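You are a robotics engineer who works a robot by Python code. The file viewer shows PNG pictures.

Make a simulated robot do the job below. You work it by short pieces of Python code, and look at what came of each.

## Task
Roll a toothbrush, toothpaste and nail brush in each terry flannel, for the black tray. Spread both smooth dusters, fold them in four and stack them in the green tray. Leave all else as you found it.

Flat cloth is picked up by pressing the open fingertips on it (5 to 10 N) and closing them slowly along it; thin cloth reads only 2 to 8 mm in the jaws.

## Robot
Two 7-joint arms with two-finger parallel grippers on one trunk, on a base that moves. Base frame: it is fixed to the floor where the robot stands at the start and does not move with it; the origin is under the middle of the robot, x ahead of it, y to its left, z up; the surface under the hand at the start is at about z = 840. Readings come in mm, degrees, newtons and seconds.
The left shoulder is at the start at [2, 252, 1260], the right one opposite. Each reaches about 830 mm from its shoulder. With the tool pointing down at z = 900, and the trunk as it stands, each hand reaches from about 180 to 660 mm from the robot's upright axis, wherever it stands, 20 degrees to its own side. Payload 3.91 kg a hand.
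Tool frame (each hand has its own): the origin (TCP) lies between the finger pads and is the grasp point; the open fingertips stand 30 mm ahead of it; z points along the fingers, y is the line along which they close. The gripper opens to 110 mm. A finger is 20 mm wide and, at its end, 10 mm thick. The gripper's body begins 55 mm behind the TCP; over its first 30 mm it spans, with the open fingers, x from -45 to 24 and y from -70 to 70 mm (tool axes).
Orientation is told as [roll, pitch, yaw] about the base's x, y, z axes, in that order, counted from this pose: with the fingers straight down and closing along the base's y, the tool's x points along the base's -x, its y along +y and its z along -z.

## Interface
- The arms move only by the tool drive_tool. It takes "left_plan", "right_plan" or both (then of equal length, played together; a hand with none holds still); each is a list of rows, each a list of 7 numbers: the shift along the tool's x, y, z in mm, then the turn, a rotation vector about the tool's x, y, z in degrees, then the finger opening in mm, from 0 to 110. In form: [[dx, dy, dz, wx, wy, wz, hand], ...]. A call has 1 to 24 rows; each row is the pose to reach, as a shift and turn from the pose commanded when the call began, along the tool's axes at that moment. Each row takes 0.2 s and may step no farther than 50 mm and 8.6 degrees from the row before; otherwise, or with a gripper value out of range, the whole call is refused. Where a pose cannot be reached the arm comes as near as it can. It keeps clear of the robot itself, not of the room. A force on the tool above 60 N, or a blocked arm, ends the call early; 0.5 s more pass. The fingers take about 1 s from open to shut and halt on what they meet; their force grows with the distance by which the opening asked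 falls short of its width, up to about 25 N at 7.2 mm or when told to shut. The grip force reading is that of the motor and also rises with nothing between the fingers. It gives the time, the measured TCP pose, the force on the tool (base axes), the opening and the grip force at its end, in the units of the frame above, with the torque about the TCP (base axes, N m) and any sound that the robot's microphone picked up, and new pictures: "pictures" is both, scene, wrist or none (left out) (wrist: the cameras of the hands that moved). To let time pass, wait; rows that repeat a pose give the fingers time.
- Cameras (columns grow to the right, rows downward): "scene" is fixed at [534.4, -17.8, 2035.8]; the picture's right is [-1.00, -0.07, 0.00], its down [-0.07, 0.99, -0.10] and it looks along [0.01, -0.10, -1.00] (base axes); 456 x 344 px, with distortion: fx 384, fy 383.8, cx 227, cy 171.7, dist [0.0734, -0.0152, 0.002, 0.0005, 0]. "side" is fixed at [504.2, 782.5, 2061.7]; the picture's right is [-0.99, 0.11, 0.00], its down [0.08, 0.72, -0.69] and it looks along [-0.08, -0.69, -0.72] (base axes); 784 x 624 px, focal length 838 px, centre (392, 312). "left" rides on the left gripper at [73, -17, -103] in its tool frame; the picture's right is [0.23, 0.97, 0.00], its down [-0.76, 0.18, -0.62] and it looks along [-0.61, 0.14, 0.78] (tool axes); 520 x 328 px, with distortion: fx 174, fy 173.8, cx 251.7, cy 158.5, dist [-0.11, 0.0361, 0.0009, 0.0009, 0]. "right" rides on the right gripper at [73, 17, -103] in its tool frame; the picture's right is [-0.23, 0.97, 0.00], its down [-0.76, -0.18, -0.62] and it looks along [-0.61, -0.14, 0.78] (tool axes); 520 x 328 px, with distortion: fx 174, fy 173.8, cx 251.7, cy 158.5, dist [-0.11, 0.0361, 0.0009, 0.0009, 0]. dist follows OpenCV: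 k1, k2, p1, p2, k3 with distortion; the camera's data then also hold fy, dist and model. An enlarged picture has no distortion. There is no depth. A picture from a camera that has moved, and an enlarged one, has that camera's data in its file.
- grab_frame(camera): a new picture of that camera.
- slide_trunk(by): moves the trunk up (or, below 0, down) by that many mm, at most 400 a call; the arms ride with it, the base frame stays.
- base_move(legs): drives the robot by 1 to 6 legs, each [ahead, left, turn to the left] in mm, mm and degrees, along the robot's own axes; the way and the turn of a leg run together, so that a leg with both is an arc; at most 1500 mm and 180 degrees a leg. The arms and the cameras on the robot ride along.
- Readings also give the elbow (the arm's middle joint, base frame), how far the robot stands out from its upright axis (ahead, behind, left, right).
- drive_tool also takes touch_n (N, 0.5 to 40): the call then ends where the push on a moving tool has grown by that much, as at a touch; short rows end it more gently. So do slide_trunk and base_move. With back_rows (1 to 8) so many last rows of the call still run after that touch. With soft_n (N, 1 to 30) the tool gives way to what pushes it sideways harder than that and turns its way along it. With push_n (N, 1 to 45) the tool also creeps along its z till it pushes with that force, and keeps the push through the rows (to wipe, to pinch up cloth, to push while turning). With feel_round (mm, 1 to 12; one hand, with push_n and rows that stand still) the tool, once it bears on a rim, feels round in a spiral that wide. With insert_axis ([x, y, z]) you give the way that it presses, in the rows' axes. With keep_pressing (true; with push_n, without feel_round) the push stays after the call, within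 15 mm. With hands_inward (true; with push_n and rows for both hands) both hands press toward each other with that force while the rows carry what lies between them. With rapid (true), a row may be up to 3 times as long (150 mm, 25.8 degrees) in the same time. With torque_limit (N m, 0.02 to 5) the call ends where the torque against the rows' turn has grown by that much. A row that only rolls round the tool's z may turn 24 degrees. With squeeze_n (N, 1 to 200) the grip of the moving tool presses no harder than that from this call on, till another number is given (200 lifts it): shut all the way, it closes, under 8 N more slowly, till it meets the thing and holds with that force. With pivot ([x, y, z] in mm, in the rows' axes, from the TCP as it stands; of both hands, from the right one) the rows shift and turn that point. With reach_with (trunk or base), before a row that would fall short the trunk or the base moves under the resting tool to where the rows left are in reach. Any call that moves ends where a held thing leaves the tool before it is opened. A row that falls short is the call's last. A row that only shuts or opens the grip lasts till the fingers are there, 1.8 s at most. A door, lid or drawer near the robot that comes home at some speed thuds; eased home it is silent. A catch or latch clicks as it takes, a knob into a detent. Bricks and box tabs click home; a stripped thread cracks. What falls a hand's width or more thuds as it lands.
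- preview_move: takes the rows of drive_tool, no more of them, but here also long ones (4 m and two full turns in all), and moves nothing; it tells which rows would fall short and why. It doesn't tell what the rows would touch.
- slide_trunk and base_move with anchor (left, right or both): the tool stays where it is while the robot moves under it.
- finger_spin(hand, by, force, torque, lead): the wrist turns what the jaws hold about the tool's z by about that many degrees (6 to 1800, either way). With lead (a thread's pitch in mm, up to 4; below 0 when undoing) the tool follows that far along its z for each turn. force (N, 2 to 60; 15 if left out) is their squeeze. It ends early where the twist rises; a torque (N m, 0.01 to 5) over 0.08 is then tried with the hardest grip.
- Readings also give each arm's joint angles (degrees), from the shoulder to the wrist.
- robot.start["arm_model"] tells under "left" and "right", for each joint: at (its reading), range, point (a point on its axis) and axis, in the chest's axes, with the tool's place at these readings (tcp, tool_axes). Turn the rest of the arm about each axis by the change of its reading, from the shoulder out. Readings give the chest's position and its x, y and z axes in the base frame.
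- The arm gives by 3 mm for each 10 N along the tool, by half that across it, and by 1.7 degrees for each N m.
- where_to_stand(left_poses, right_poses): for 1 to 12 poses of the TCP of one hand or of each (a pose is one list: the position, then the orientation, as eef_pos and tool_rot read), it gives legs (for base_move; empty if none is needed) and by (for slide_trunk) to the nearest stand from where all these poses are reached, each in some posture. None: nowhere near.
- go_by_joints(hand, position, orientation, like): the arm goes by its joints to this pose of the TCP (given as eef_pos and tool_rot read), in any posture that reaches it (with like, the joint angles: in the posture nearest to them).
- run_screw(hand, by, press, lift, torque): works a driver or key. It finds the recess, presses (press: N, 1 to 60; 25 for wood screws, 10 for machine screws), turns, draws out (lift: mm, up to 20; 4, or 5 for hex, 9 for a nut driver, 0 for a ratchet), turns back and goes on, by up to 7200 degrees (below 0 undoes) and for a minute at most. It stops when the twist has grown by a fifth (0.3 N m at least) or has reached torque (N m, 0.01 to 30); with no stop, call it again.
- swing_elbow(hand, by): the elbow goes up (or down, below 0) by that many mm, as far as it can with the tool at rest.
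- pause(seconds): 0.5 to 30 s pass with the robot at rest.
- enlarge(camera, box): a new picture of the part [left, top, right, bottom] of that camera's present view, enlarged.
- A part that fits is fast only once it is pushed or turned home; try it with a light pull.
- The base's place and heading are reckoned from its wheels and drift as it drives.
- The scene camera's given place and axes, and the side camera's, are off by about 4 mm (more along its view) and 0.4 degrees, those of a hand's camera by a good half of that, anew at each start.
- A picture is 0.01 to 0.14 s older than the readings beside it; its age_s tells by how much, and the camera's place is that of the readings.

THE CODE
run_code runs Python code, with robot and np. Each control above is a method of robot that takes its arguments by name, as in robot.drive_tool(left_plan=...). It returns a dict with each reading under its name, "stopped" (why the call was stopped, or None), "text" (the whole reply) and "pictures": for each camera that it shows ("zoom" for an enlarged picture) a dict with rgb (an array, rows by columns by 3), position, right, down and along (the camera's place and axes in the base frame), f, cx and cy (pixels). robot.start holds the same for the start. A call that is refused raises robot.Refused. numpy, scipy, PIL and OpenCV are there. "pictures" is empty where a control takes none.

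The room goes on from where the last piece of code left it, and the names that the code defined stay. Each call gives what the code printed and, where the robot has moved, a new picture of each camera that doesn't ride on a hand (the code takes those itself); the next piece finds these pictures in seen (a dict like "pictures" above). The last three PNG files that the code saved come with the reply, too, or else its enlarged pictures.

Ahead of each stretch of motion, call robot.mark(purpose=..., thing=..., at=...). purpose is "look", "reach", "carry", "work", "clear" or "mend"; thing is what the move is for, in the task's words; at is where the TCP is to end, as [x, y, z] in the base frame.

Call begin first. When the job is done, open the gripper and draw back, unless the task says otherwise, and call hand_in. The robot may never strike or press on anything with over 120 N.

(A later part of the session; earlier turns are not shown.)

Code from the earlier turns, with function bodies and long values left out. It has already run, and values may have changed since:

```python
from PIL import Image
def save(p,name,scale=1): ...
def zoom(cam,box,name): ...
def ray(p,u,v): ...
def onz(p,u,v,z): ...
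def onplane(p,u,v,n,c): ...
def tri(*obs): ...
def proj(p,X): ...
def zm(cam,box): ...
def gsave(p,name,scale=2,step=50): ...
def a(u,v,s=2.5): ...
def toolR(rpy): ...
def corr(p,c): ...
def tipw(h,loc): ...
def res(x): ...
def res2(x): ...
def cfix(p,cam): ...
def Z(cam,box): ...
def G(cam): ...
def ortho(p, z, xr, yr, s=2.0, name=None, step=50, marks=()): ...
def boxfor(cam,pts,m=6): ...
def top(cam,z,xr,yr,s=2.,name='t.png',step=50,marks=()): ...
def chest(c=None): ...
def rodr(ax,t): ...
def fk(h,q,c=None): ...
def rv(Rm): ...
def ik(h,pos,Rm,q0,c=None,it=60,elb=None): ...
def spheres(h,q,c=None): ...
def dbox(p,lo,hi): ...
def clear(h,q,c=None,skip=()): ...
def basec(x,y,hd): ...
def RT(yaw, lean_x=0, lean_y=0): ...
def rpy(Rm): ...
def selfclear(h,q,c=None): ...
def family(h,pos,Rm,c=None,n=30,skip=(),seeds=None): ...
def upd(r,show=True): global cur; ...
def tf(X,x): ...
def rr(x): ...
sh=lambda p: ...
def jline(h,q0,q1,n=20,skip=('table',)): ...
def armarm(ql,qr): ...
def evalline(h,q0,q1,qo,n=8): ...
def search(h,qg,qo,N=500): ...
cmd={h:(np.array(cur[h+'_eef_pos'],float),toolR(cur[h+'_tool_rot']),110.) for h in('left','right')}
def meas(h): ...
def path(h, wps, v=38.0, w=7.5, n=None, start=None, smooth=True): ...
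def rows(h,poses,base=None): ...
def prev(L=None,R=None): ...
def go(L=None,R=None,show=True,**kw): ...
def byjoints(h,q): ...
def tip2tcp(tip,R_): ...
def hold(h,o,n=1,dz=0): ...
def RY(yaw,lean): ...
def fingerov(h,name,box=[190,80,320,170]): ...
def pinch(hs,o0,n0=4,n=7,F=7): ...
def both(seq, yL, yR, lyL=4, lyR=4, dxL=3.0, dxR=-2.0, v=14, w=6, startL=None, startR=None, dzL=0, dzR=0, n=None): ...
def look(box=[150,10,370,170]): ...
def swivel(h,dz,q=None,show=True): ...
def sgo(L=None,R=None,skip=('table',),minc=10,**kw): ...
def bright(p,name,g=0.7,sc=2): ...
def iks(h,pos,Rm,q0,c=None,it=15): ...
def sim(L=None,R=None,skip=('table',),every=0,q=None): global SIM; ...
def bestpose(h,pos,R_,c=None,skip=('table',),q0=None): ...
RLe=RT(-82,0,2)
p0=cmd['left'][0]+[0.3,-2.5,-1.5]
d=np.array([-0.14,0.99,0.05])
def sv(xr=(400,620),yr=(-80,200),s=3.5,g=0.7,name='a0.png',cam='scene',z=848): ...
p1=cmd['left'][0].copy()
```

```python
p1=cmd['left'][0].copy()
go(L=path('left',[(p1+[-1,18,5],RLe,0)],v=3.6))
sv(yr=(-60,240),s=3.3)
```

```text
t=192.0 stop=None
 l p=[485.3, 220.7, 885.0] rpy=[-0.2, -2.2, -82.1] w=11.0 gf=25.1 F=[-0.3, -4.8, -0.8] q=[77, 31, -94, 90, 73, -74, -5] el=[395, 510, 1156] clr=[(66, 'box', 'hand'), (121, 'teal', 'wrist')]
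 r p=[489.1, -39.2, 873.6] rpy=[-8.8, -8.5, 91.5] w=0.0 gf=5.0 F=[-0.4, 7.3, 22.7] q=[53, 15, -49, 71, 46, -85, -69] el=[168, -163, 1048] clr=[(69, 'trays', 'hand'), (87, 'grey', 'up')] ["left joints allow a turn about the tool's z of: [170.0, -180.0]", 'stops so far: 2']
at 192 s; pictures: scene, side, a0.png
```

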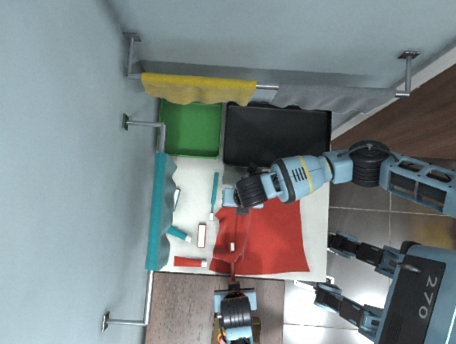

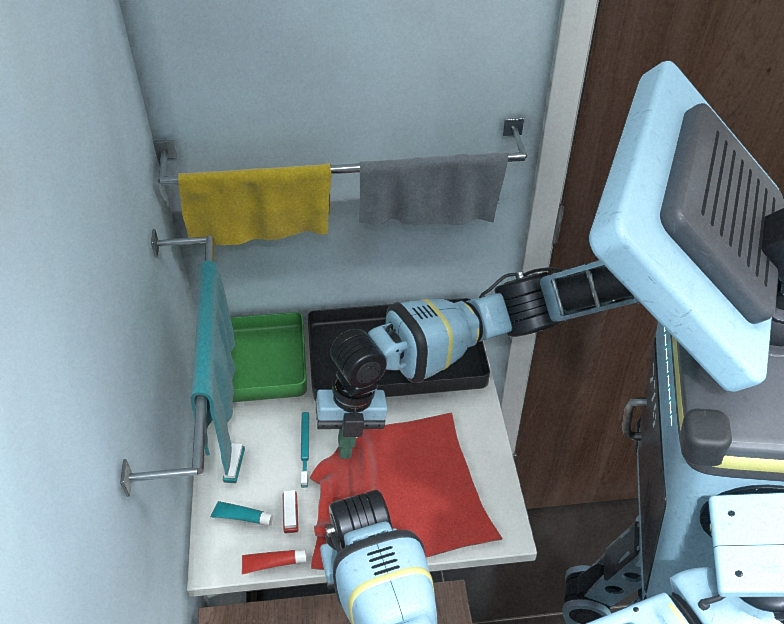

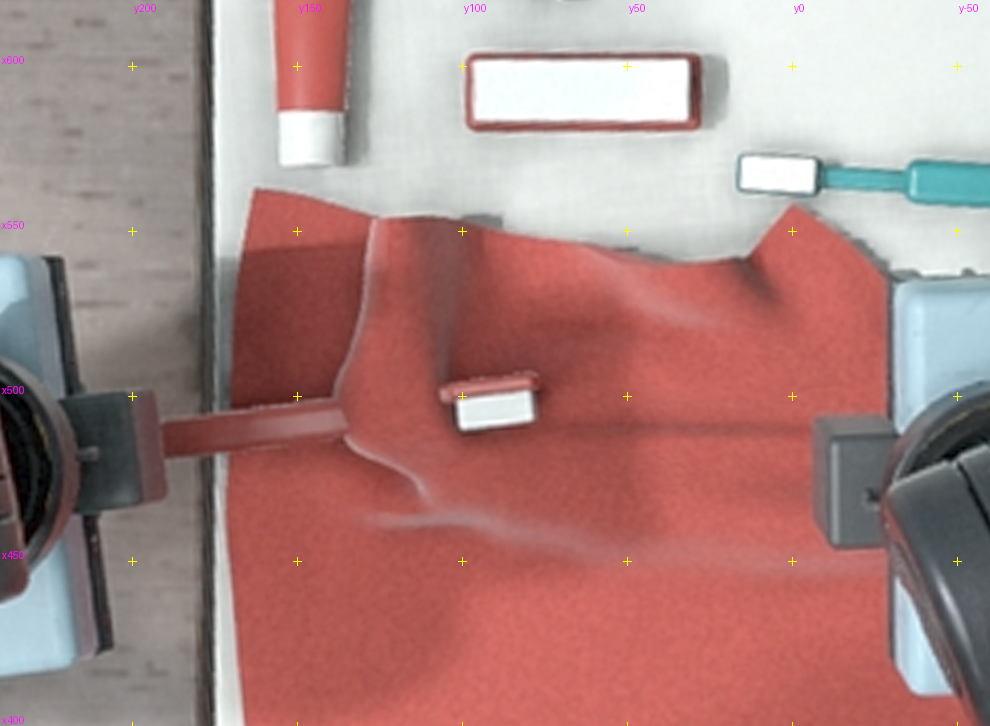

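```python
p1=cmd['left'][0].copy()
go(L=path('left',[(p1+[-1,14,3],RLe,0)],v=3.6))
sv(yr=(-60,240),s=3.3)
```

```text
t=196.9 stop=None
 l p=[484.7, 231.7, 888.1] rpy=[-0.3, -2.2, -82.2] w=11.0 gf=24.7 F=[0.0, -10.4, -1.9] q=[77, 33, -94, 92, 73, -74, -5] el=[393, 522, 1158] clr=[(60, 'box', 'hand'), (127, 'teal', 'wrist')]
 r p=[489.1, -38.9, 873.6] rpy=[-8.8, -8.6, 91.5] w=0.0 gf=4.0 F=[-0.4, 8.3, 22.5] q=[53, 15, -49, 71, 46, -85, -69] el=[168, -163, 1048] clr=[(69, 'trays', 'hand'), (87, 'grey', 'up')] ["left joints allow a turn about the tool's z of: [170.0, -180.0]", 'stops so far: 2']
at 197 s; pictures: scene, side, a0.png
```

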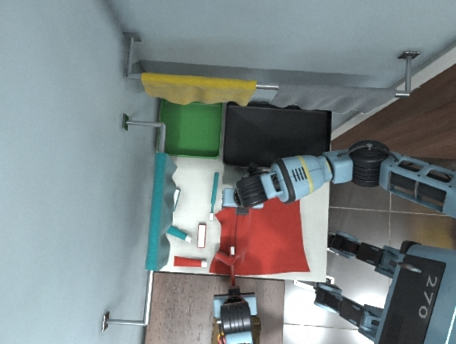

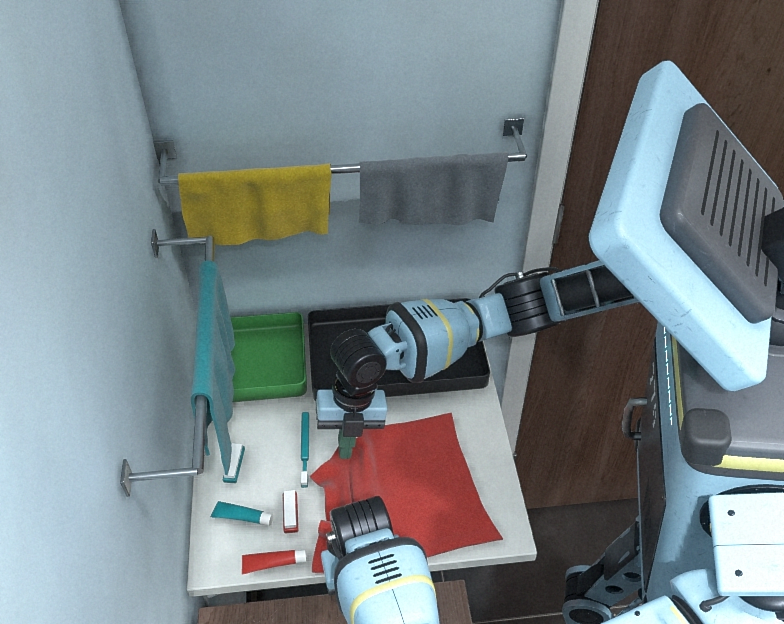

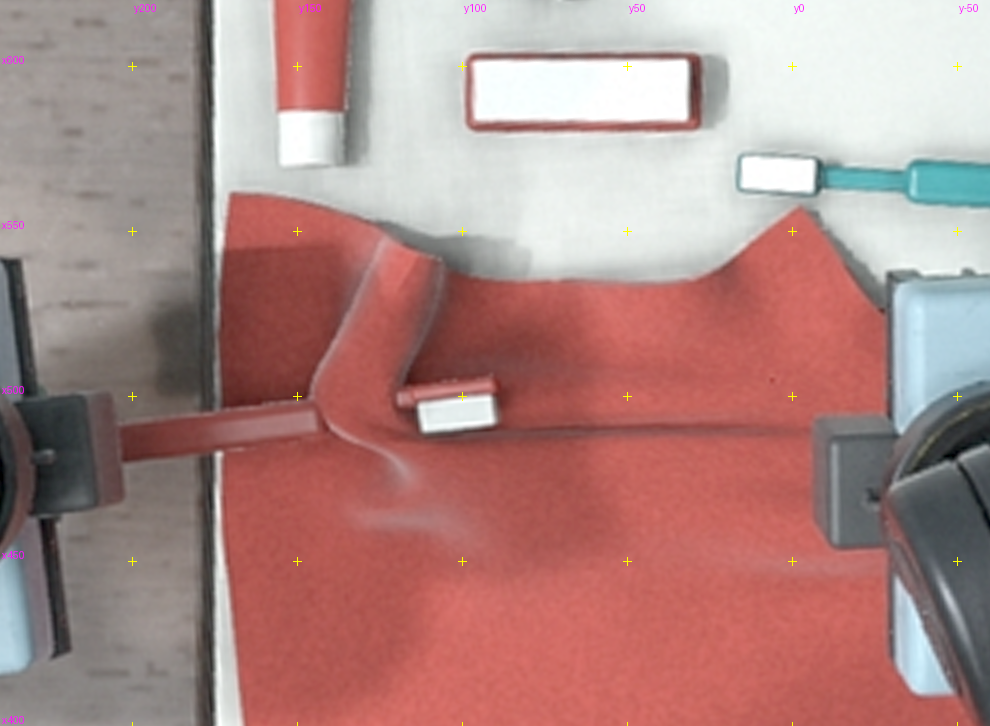

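```python
p1=cmd['left'][0].copy()
go(L=path('left',[(p1+[0,12,6],RLe,0)],v=3.6))
sv(yr=(-60,260),s=3.1)
gsave(Z('left',[130,10,390,200]),'a1.png',1.5)
```

```text
t=202.1 stop=None
 l p=[484.6, 240.5, 894.3] rpy=[-0.3, -2.8, -82.4] w=11.0 gf=25.3 F=[0.0, -16.6, -3.3] q=[78, 35, -94, 94, 74, -73, -5] el=[393, 533, 1165] clr=[(59, 'box', 'hand'), (134, 'teal', 'wrist')]
 r p=[489.2, -37.1, 873.6] rpy=[-8.9, -9.0, 91.7] w=0.0 gf=3.9 F=[-0.7, 12.0, 22.4] q=[53, 14, -49, 71, 47, -85, -69] el=[168, -162, 1048] clr=[(68, 'trays', 'hand'), (88, 'grey', 'up')] ["left joints allow a turn about the tool's z of: [170.0, -180.0]", 'stops so far: 2']
at 203 s; pictures: scene, side, a0.png, a1.png
```

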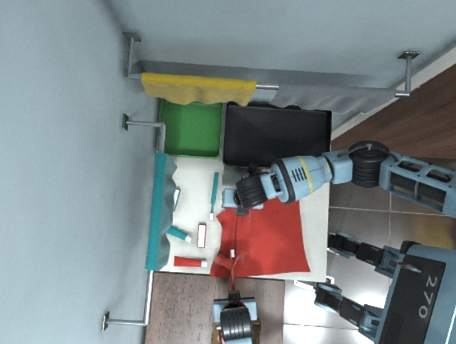

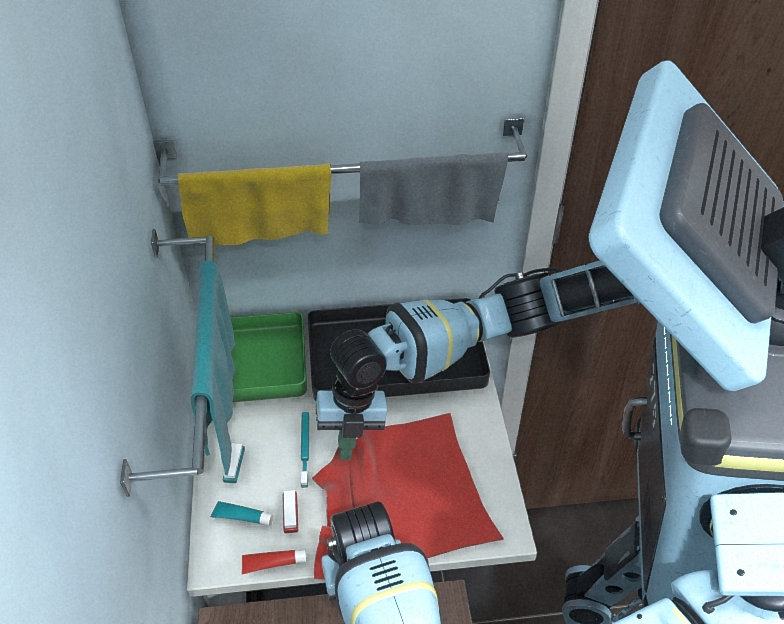

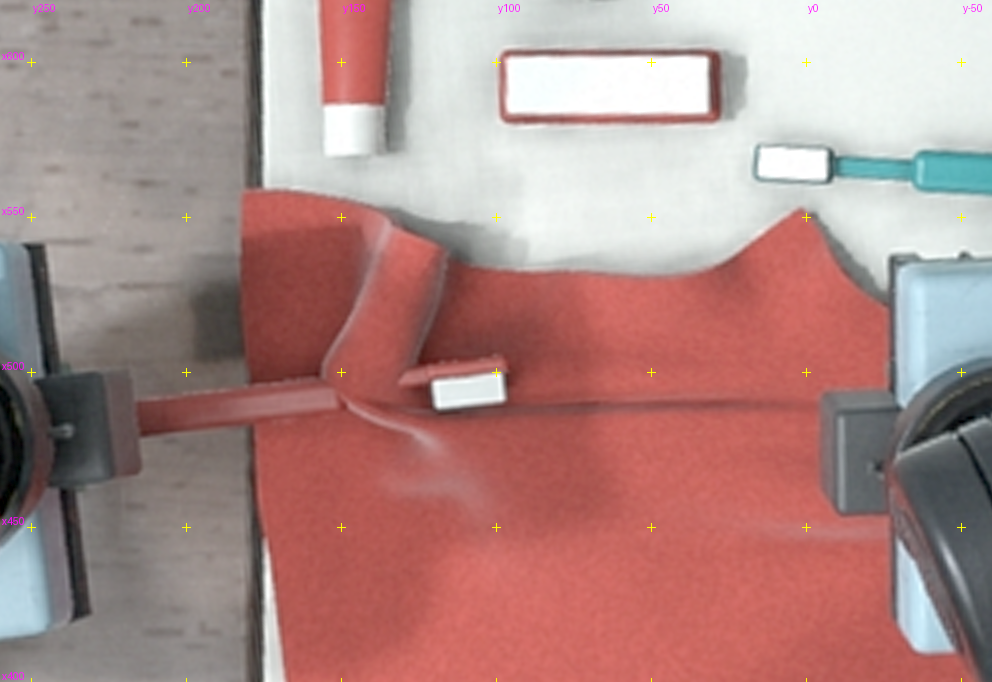

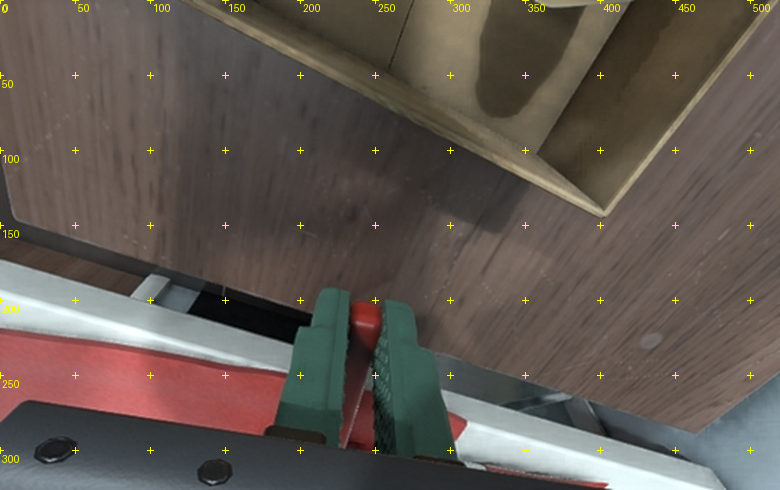

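```python
p1=cmd['left'][0].copy()
go(L=path('left',[(p1+[2,11,6],RLe,0)],v=3.6))
sv(yr=(-60,260),s=3.1)
gsave(Z('left',[130,10,390,200]),'a1.png',1.5)
```

```text
t=204.3 stop=None
 l p=[485.4, 250.2, 900.6] rpy=[-0.2, -2.5, -82.2] w=11.0 gf=25.6 F=[-0.3, -21.7, -4.0] q=[78, 36, -94, 95, 74, -74, -5] el=[392, 541, 1169] clr=[(57, 'box', 'hand'), (139, 'teal', 'wrist')]
 r p=[489.7, -33.5, 873.4] rpy=[-9.0, -9.4, 91.8] w=0.0 gf=4.8 F=[-0.4, 17.6, 22.8] q=[53, 14, -49, 71, 47, -85, -69] el=[169, -161, 1047] clr=[(69, 'trays', 'hand'), (89, 'grey', 'up')] ["left joints allow a turn about the tool's z of: [170.0, -180.0]", 'stops so far: 2']
at 206 s; pictures: scene, side, a0.png, a1.png
```

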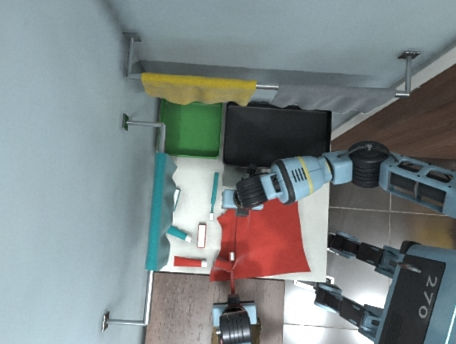

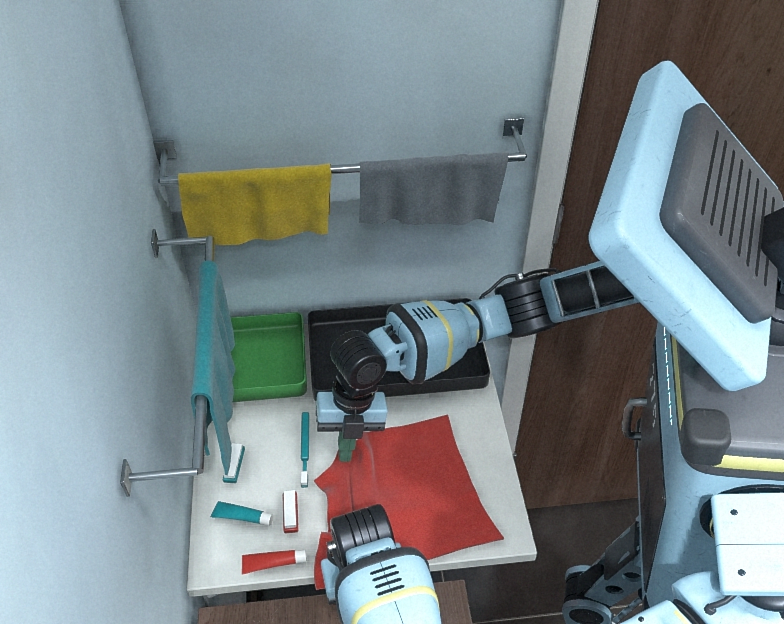

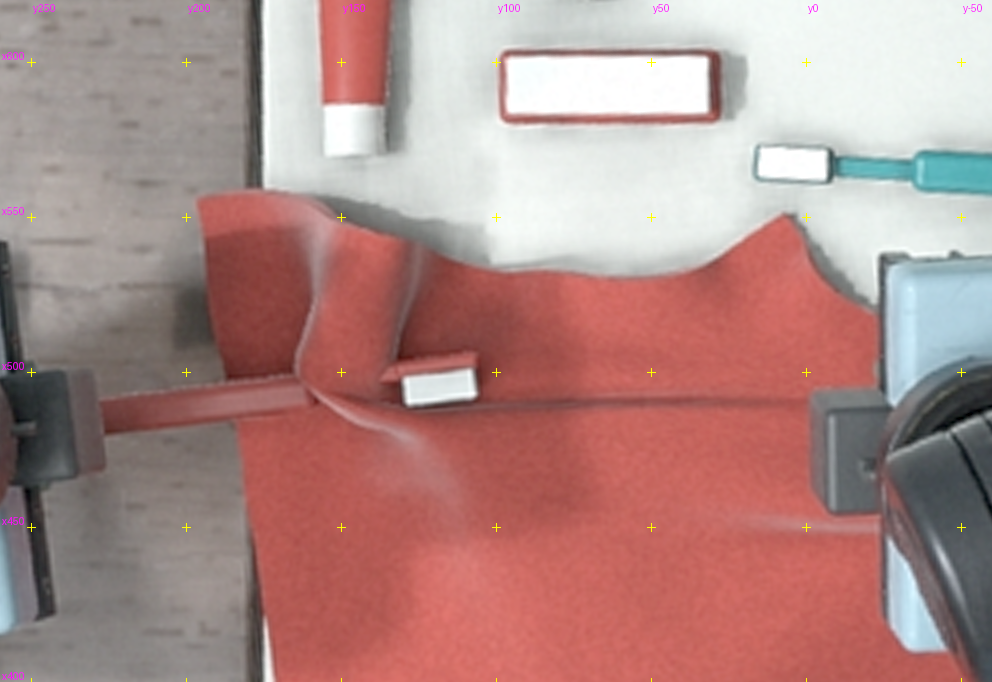

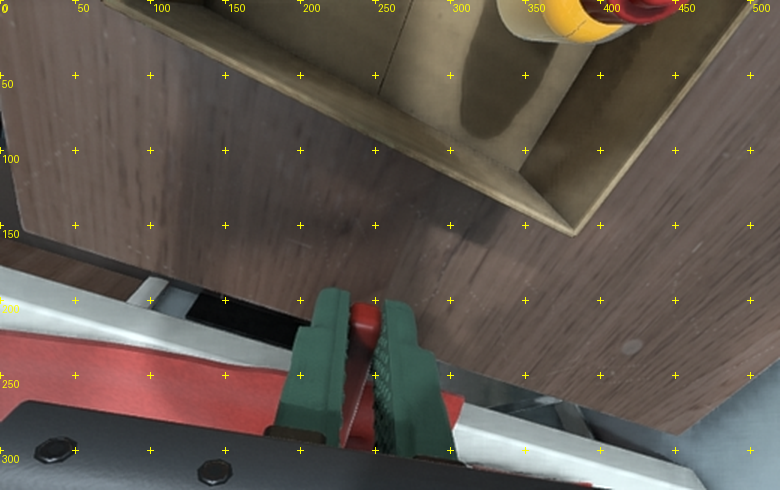

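```python
p1=meas('left')[0]; tip=p1+meas('left')[1][:,2]*30
J0=np.array([494.,163.,862.]); print('tip',tip.round(1),'lever',(tip-J0).round(1))
lev=tip-J0
def about(J,ang,dz=0):
    Rz=rodr([0,0,1],np.radians(ang)); R_=Rz@RLe
    return (tip2tcp(np.array(J)+Rz@lev+[0,0,dz],R_),R_,0)
W=[about([494,128,858],0)]+[about([494,128-8*k/7,858],10*k,dz=-0.8*k) for k in range(1,8)]
PL=path('left',W,v=16,w=7)
print(len(PL),PL[-1][0].round(0))
robot.mark(purpose='mend',thing='red toothbrush',at=PL[-1][0].round(0).tolist())
sgo(PL)
sv(xr=(360,620),yr=(-60,240),s=3.1)
gsave(Z('left',[130,10,390,200]),'a1.png',1.5)
```

```text
tip [485.5 248.9 870.6] lever [-8.5 85.9  8.6]
13 [409. 142. 891.]
sim left {'c': (64, 'box', 'hand', 0), 's': 175, 'e': 0.2} [ 71.  20. -89.  95.  64. -84.  80.] [ 387.  449. 1123.]
sim arm-arm 82
preview: every row is in reach
t=209.5 stop=None
 l p=[411.9, 147.8, 889.1] rpy=[0.2, -1.8, -11.8] w=11.0 gf=25.0 F=[-0.4, -1.7, 0.2] q=[71, 20, -89, 94, 64, -84, 80] el=[387, 452, 1122] clr=[(106, 'box', 'hand'), (142, 'counter', 'hand')]
 r p=[489.7, -39.2, 873.4] rpy=[-8.9, -8.4, 91.5] w=0.0 gf=4.0 F=[-0.4, 6.4, 23.8] q=[53, 14, -49, 71, 46, -85, -69] el=[169, -162, 1049] clr=[(69, 'trays', 'hand'), (87, 'grey', 'up')] ["left joints allow a turn about the tool's z of: [260.0, -130.0]", 'stops so far: 2']
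at 211 s; pictures: scene, side, a0.png, a1.png
```

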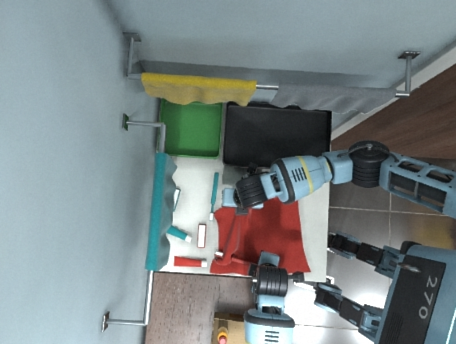

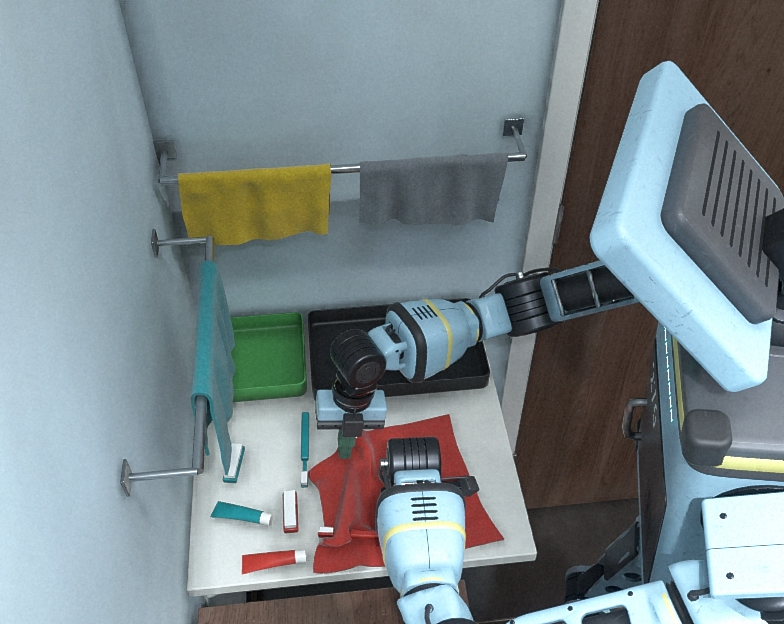

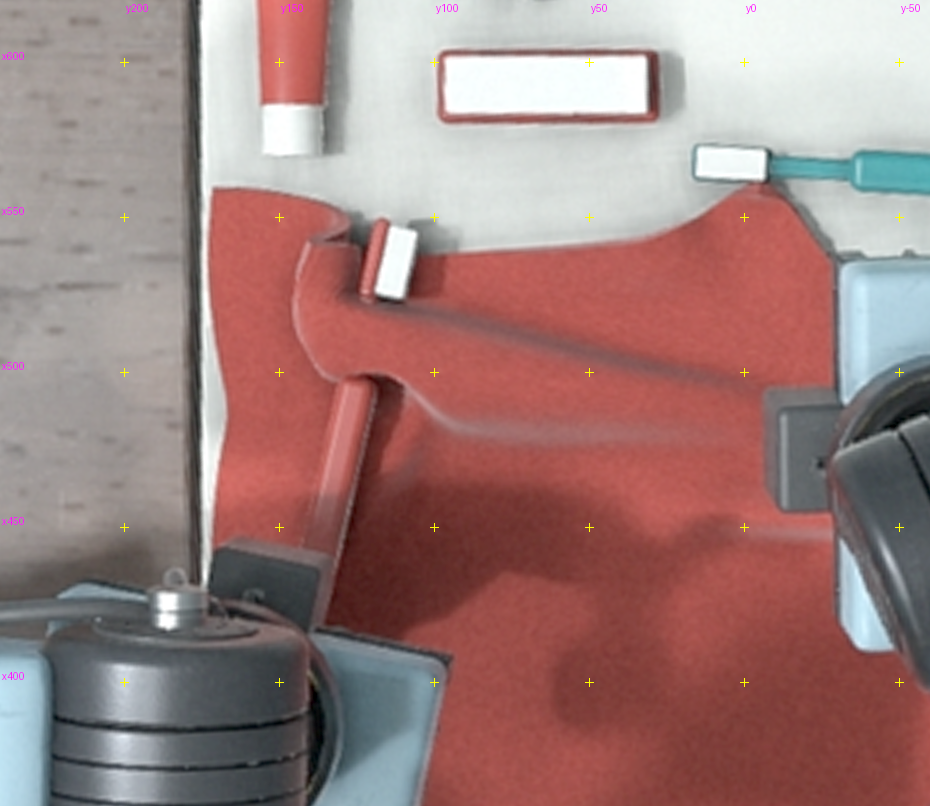

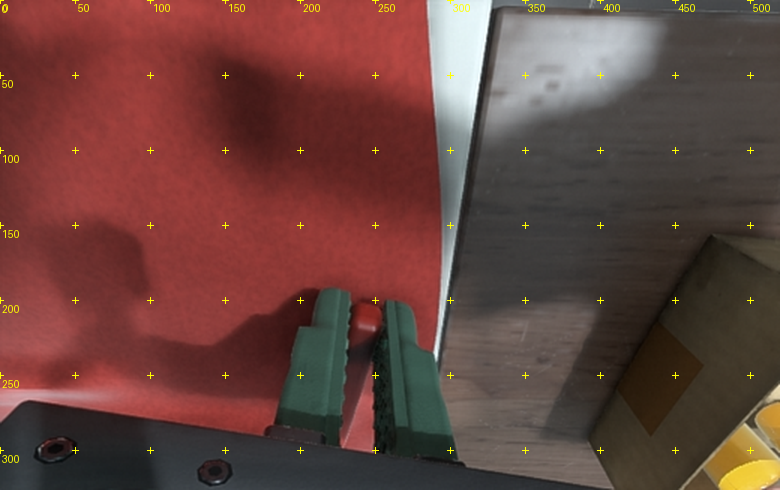

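```python
def sd(c,h=60,name='a2.png',g=0.7,sc=1.3):
    c=np.array(c,float); p=Z('side',boxfor('side',[c+[h,h*.7,0],c-[h,h*.7,0],c+[h,-h*.7,0],c+[-h,h*.7,0]])); bright(p,name,g,sc); return p
sd([505,130,855],60)
```

```text
at 215 s; pictures: a2.png
```

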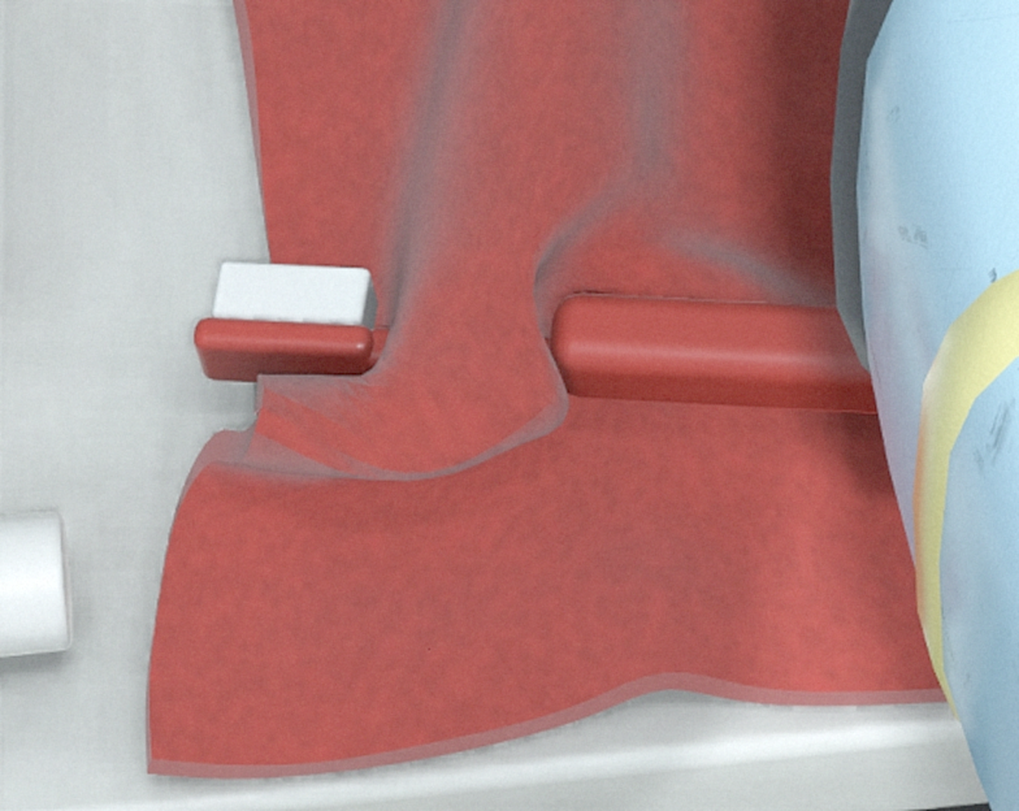

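```python
p1,R1,_=cmd['left']
robot.mark(purpose='mend',thing='red toothbrush',at=(p1+[0,24,2]).round(0).tolist())
go(L=path('left',[(p1+[0,24,2],R1,0)],v=4))
sd([505,145,855],60)
sv(xr=(380,620),yr=(-60,240),s=3.1)
```

```text
t=216.6 stop=None
 l p=[410.5, 169.0, 891.7] rpy=[0.0, -1.7, -12.6] w=11.5 gf=25.2 F=[-0.7, -7.6, -1.8] q=[71, 24, -89, 98, 64, -84, 79] el=[387, 474, 1124] clr=[(88, 'box', 'hand'), (144, 'counter', 'hand')]
 r p=[489.6, -39.3, 873.4] rpy=[-8.9, -8.5, 91.5] w=0.0 gf=4.4 F=[-1.1, 7.3, 24.0] q=[53, 14, -49, 71, 46, -85, -69] el=[169, -162, 1048] clr=[(68, 'trays', 'hand'), (88, 'grey', 'up')] ["left joints allow a turn about the tool's z of: [260.0, -120.0]", 'stops so far: 2']
at 217 s; pictures: scene, side, a2.png, a0.png
```

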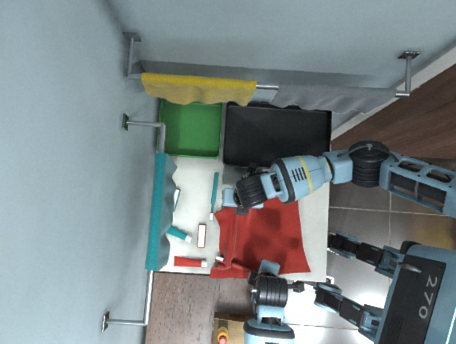

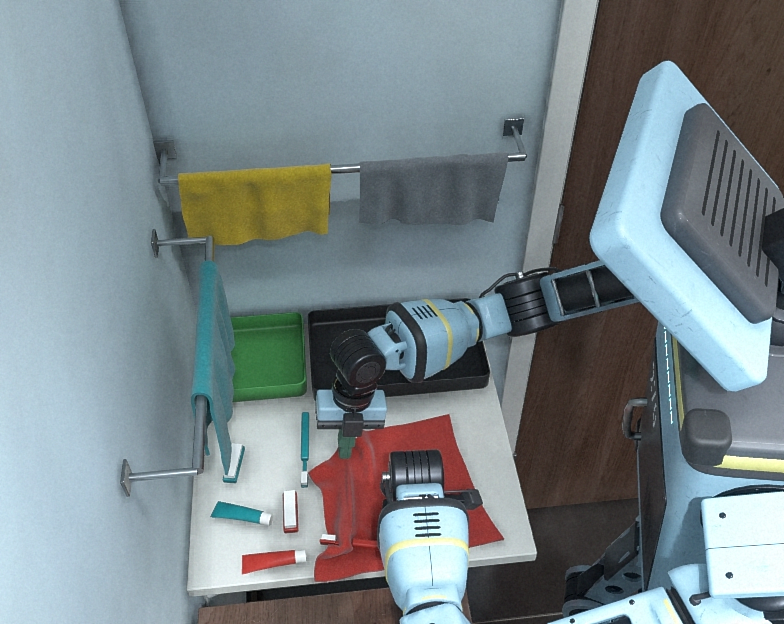

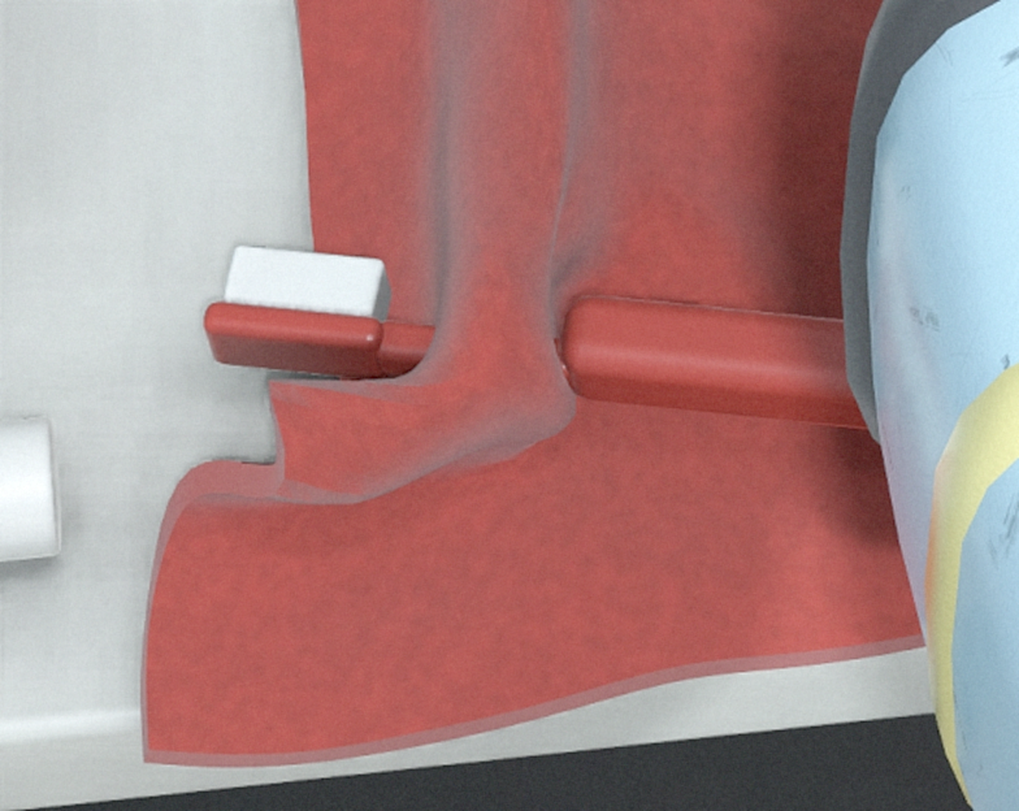

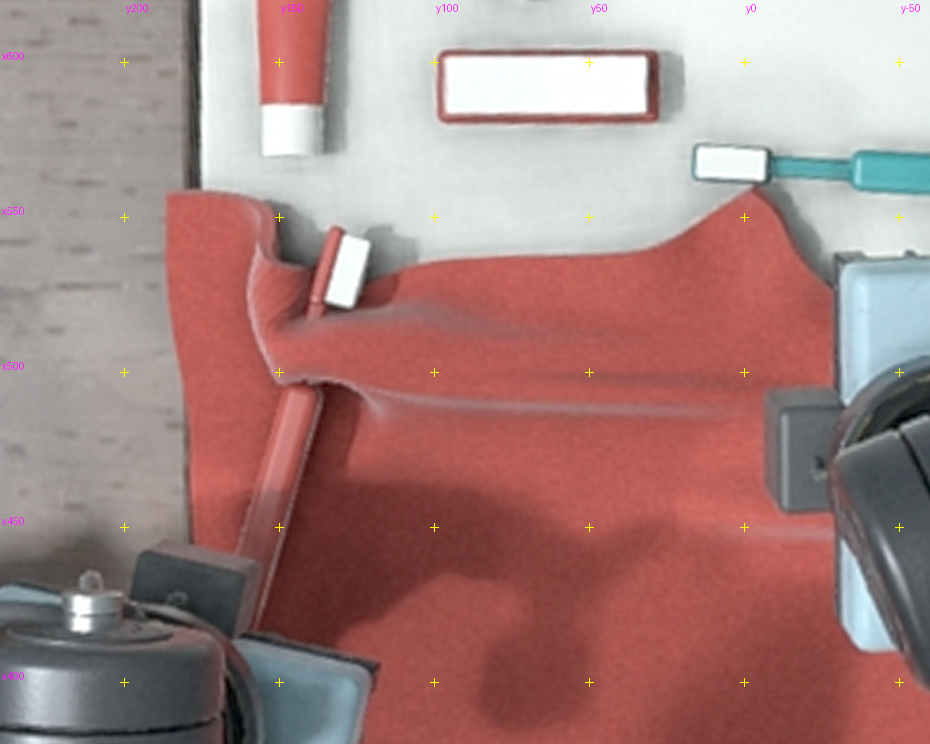

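```python
def swingJ(J,ang,dJ=(0,0,0),n=8):
    p1,R1,o=cmd['left']; J=np.array(J,float); W=[]
    for k in range(1,n+1):
        Rz=rodr([0,0,1],np.radians(ang*k/n)); W.append((J+np.array(dJ)*k/n+Rz@(p1-J),Rz@R1,o))
    return W
PL=swingJ([499,148,855],-42,(0,2,0),9); print(PL[-1][0].round(0))
robot.mark(purpose='mend',thing='red toothbrush',at=PL[-1][0].round(0).tolist())
sgo(PL)
sv(xr=(400,620),yr=(-60,240),s=3.1)
sd([505,140,855],60)
```

```text
[450. 226. 891.]
sim left {'c': (56, 'box', 'hand', 8), 's': 189, 'e': 0.2} [ 75.  33. -93.  99.  69. -77.  31.] [ 389.  525. 1152.]
sim arm-arm 119
preview: every row is in reach
t=219.8 stop=None
 l p=[449.2, 223.2, 891.6] rpy=[0.0, -2.0, -54.2] w=11.5 gf=25.2 F=[-0.8, -8.5, -1.5] q=[75, 33, -93, 99, 69, -77, 31] el=[391, 523, 1151] clr=[(58, 'box', 'hand'), (144, 'counter', 'hand')]
 r p=[489.6, -39.2, 873.4] rpy=[-8.9, -8.5, 91.5] w=0.0 gf=4.3 F=[-0.6, 6.9, 24.1] q=[53, 14, -49, 71, 46, -85, -69] el=[169, -163, 1048] clr=[(69, 'trays', 'hand'), (88, 'grey', 'up')] ["left joints allow a turn about the tool's z of: [210.0, -180.0]", 'stops so far: 2']
at 221 s; pictures: scene, side, a0.png, a2.png
```

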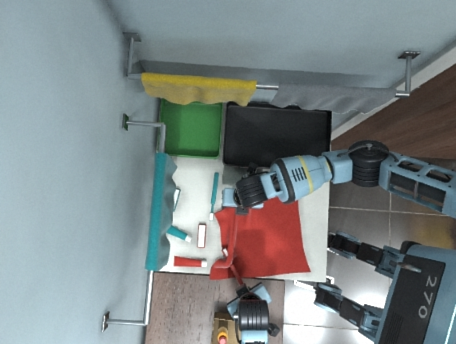

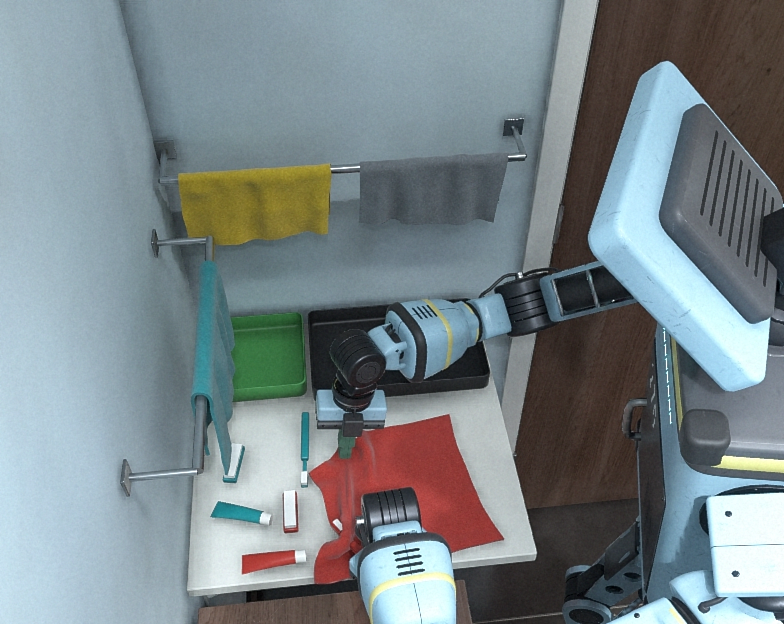

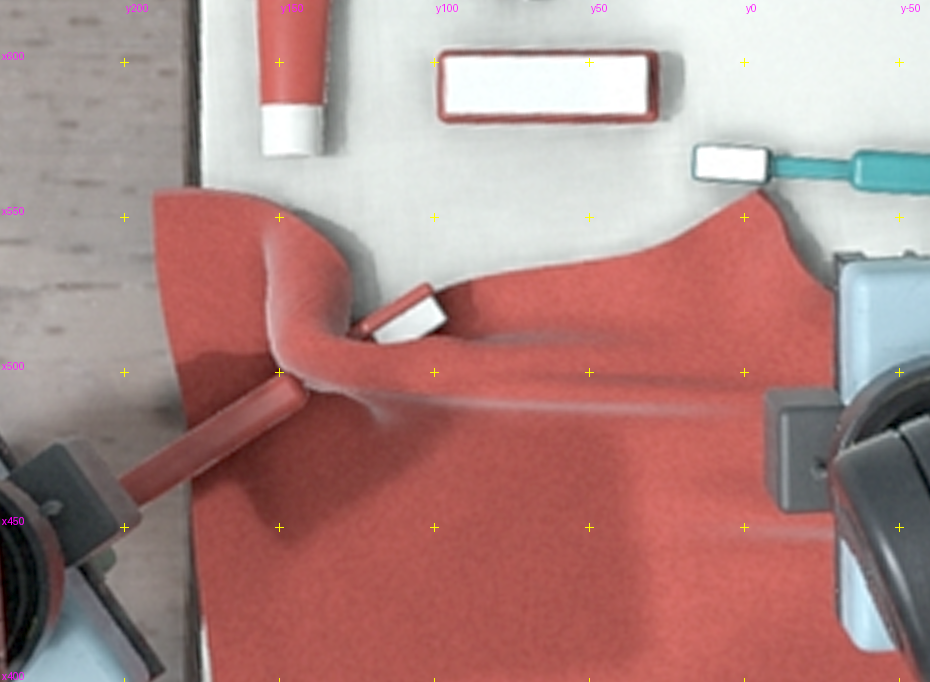

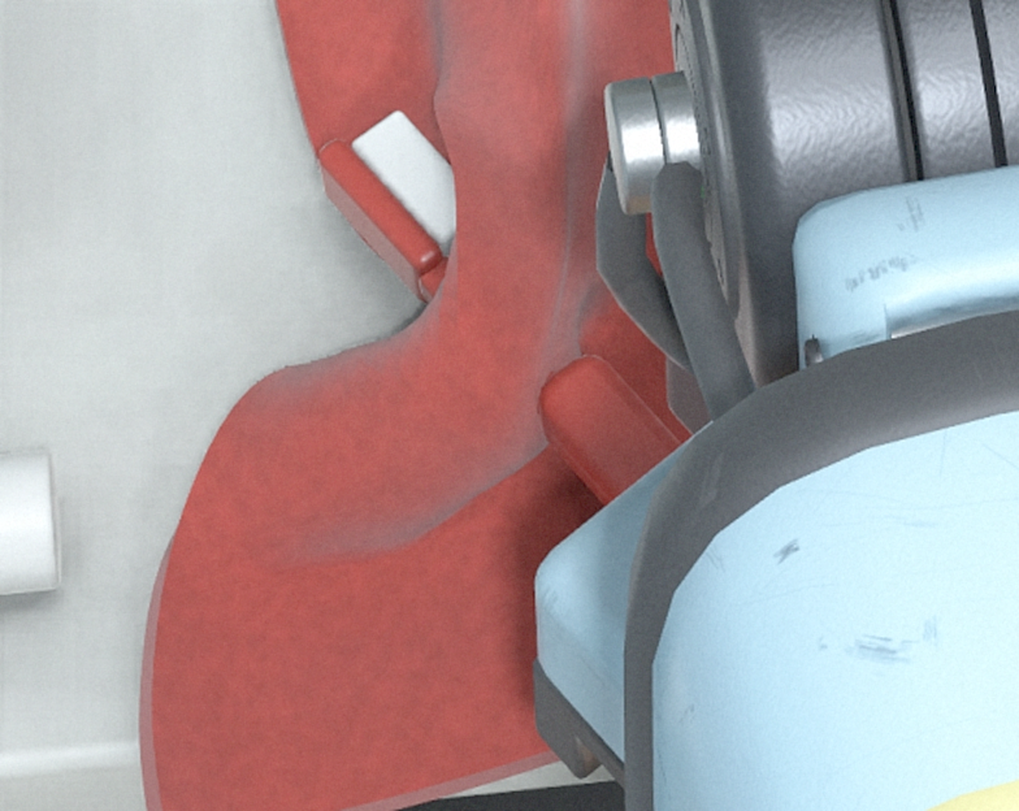

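```python
pr,Rr=meas('right'); 
# left: junction from (499,150,856) to (478,98,850), handle along +y
p1,R1,_=cmd['left']; J=np.array([499,150,856.]); Jn=np.array([478,99,850.]); W=[]
n=8
for k in range(1,n+1):
    t=k/n; Rz=rodr([0,0,1],np.radians(-36*t)); pos=J+(Jn-J)*min(1,t*1.0+0.12)+Rz@(p1-J); pos[2]=p1[2]+(874.5-p1[2])*t; W.append((pos,Rz@R1,0))
print(W[-1][0].round(1),rpy(W[-1][1]).round(1) if hasattr(rpy(W[-1][1]),'round') else rpy(W[-1][1]))
print('cmd right',cmd['right'][0],pr)
```

```text
[483.2 189.1 874.5] [  0.2  -1.8 -89.8]
cmd right [486.5 -44.5 873.4] [489.6 -39.2 873.4]
at 221 s; pictures: none, as the robot has not moved
```

```python
robot.mark(purpose='mend',thing='red flannel and toothbrush',at=[483,189,874])
c=cmd['right']
sgo(W[:2],[(c[0]+[0,-1,2.2],c[1],0),(c[0]+[0,-2,4.5],c[1],0)])
```

```text
sim left {'c': (63, 'box', 'hand', 0), 's': 205, 'e': 0.1} [ 76.  31. -94.  96.  69. -76.  21.] [ 392.  512. 1151.]
sim right {'c': (71, 'trays', 'hand', 0), 's': 146, 'e': 0.1} [ 53.  15. -49.  72.  46. -86. -69.] [ 166. -167. 1050.]
sim arm-arm 155
preview: every row is in reach
t=222.0 stop=None
 l p=[454.5, 213.5, 887.8] rpy=[0.5, -1.7, -62.4] w=11.0 gf=24.9 F=[0.0, -1.5, -0.5] q=[76, 31, -94, 96, 69, -77, 22] el=[394, 511, 1151] clr=[(67, 'box', 'hand'), (140, 'counter', 'hand')]
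 r p=[489.4, -41.8, 873.5] rpy=[-8.7, -8.3, 91.5] w=0.0 gf=3.6 F=[0.1, 4.5, 13.4] q=[53, 15, -49, 71, 46, -85, -69] el=[168, -165, 1048] clr=[(69, 'trays', 'hand'), (86, 'grey', 'up')] ["left joints allow a turn about the tool's z of: [200.0, -190.0]", "right joints allow a turn about the tool's z of: [230.0, -110.0]", 'stops so far: 2']
at 222 s; pictures: scene, side
```

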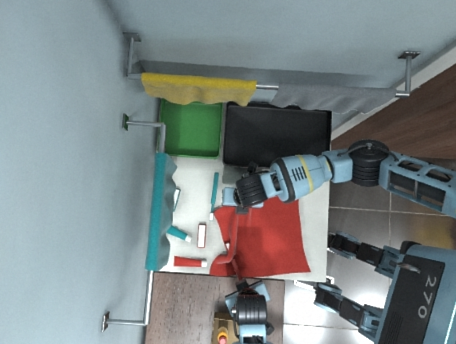

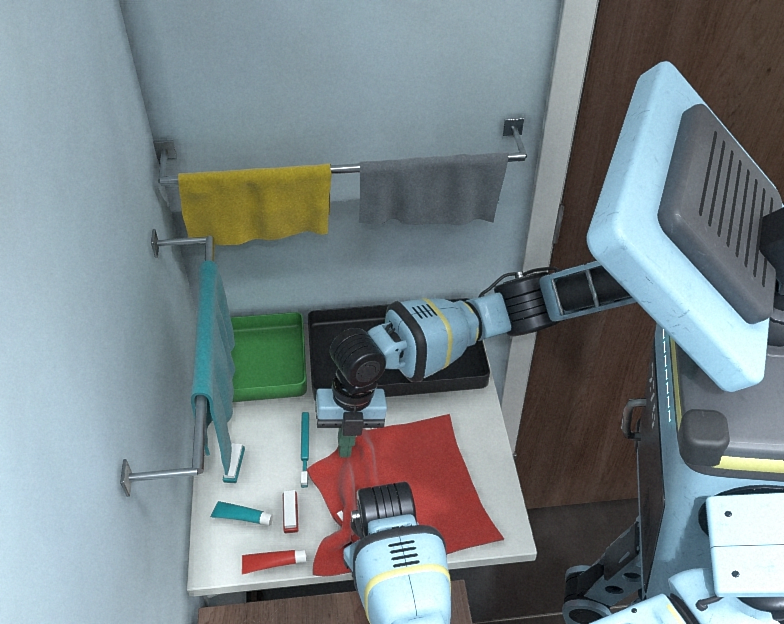

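```python
c=cmd['right']; print(c[0])
PR=[(c[0]+[-18*k/6,-38*k/6,3.0],c[1],0) for k in range(1,7)]
sgo(W[2:],PR)
sv(xr=(230,620),yr=(-150,220),s=2.4)
gsave(Z('left',[130,10,390,200]),'a1.png',1.5)
```

```text
[489.4 -41.8 873.5]
sim left {'c': (62, 'box', 'hand', 5), 's': 192, 'e': 0.1} [ 77.  25. -96.  85.  73. -73. -11.] [ 398.  479. 1152.]
sim right {'c': (67, 'trays', 'hand', 5), 's': 148, 'e': 0.1} [ 51.  21. -47.  76.  48. -86. -71.] [ 147. -192. 1046.]
sim arm-arm 156
preview: every row is in reach
t=227.1 stop=None
 l p=[483.3, 189.2, 875.7] rpy=[0.5, -2.1, -89.4] w=11.0 gf=25.2 F=[-0.2, -1.0, 2.2] q=[78, 25, -96, 85, 73, -73, -10] el=[399, 479, 1154] clr=[(63, 'box', 'hand'), (109, 'teal', 'wrist')]
 r p=[470.8, -81.1, 873.9] rpy=[-8.7, -8.1, 91.4] w=0.0 gf=4.0 F=[0.8, 3.2, 9.5] q=[51, 21, -47, 76, 48, -86, -71] el=[146, -193, 1045] clr=[(64, 'trays', 'hand'), (77, 'grey', 'fore')] ["left joints allow a turn about the tool's z of: [160.0, -190.0]", "right joints allow a turn about the tool's z of: [250.0, -110.0]", 'stops so far: 2']
at 229 s; pictures: scene, side, a0.png, a1.png
```

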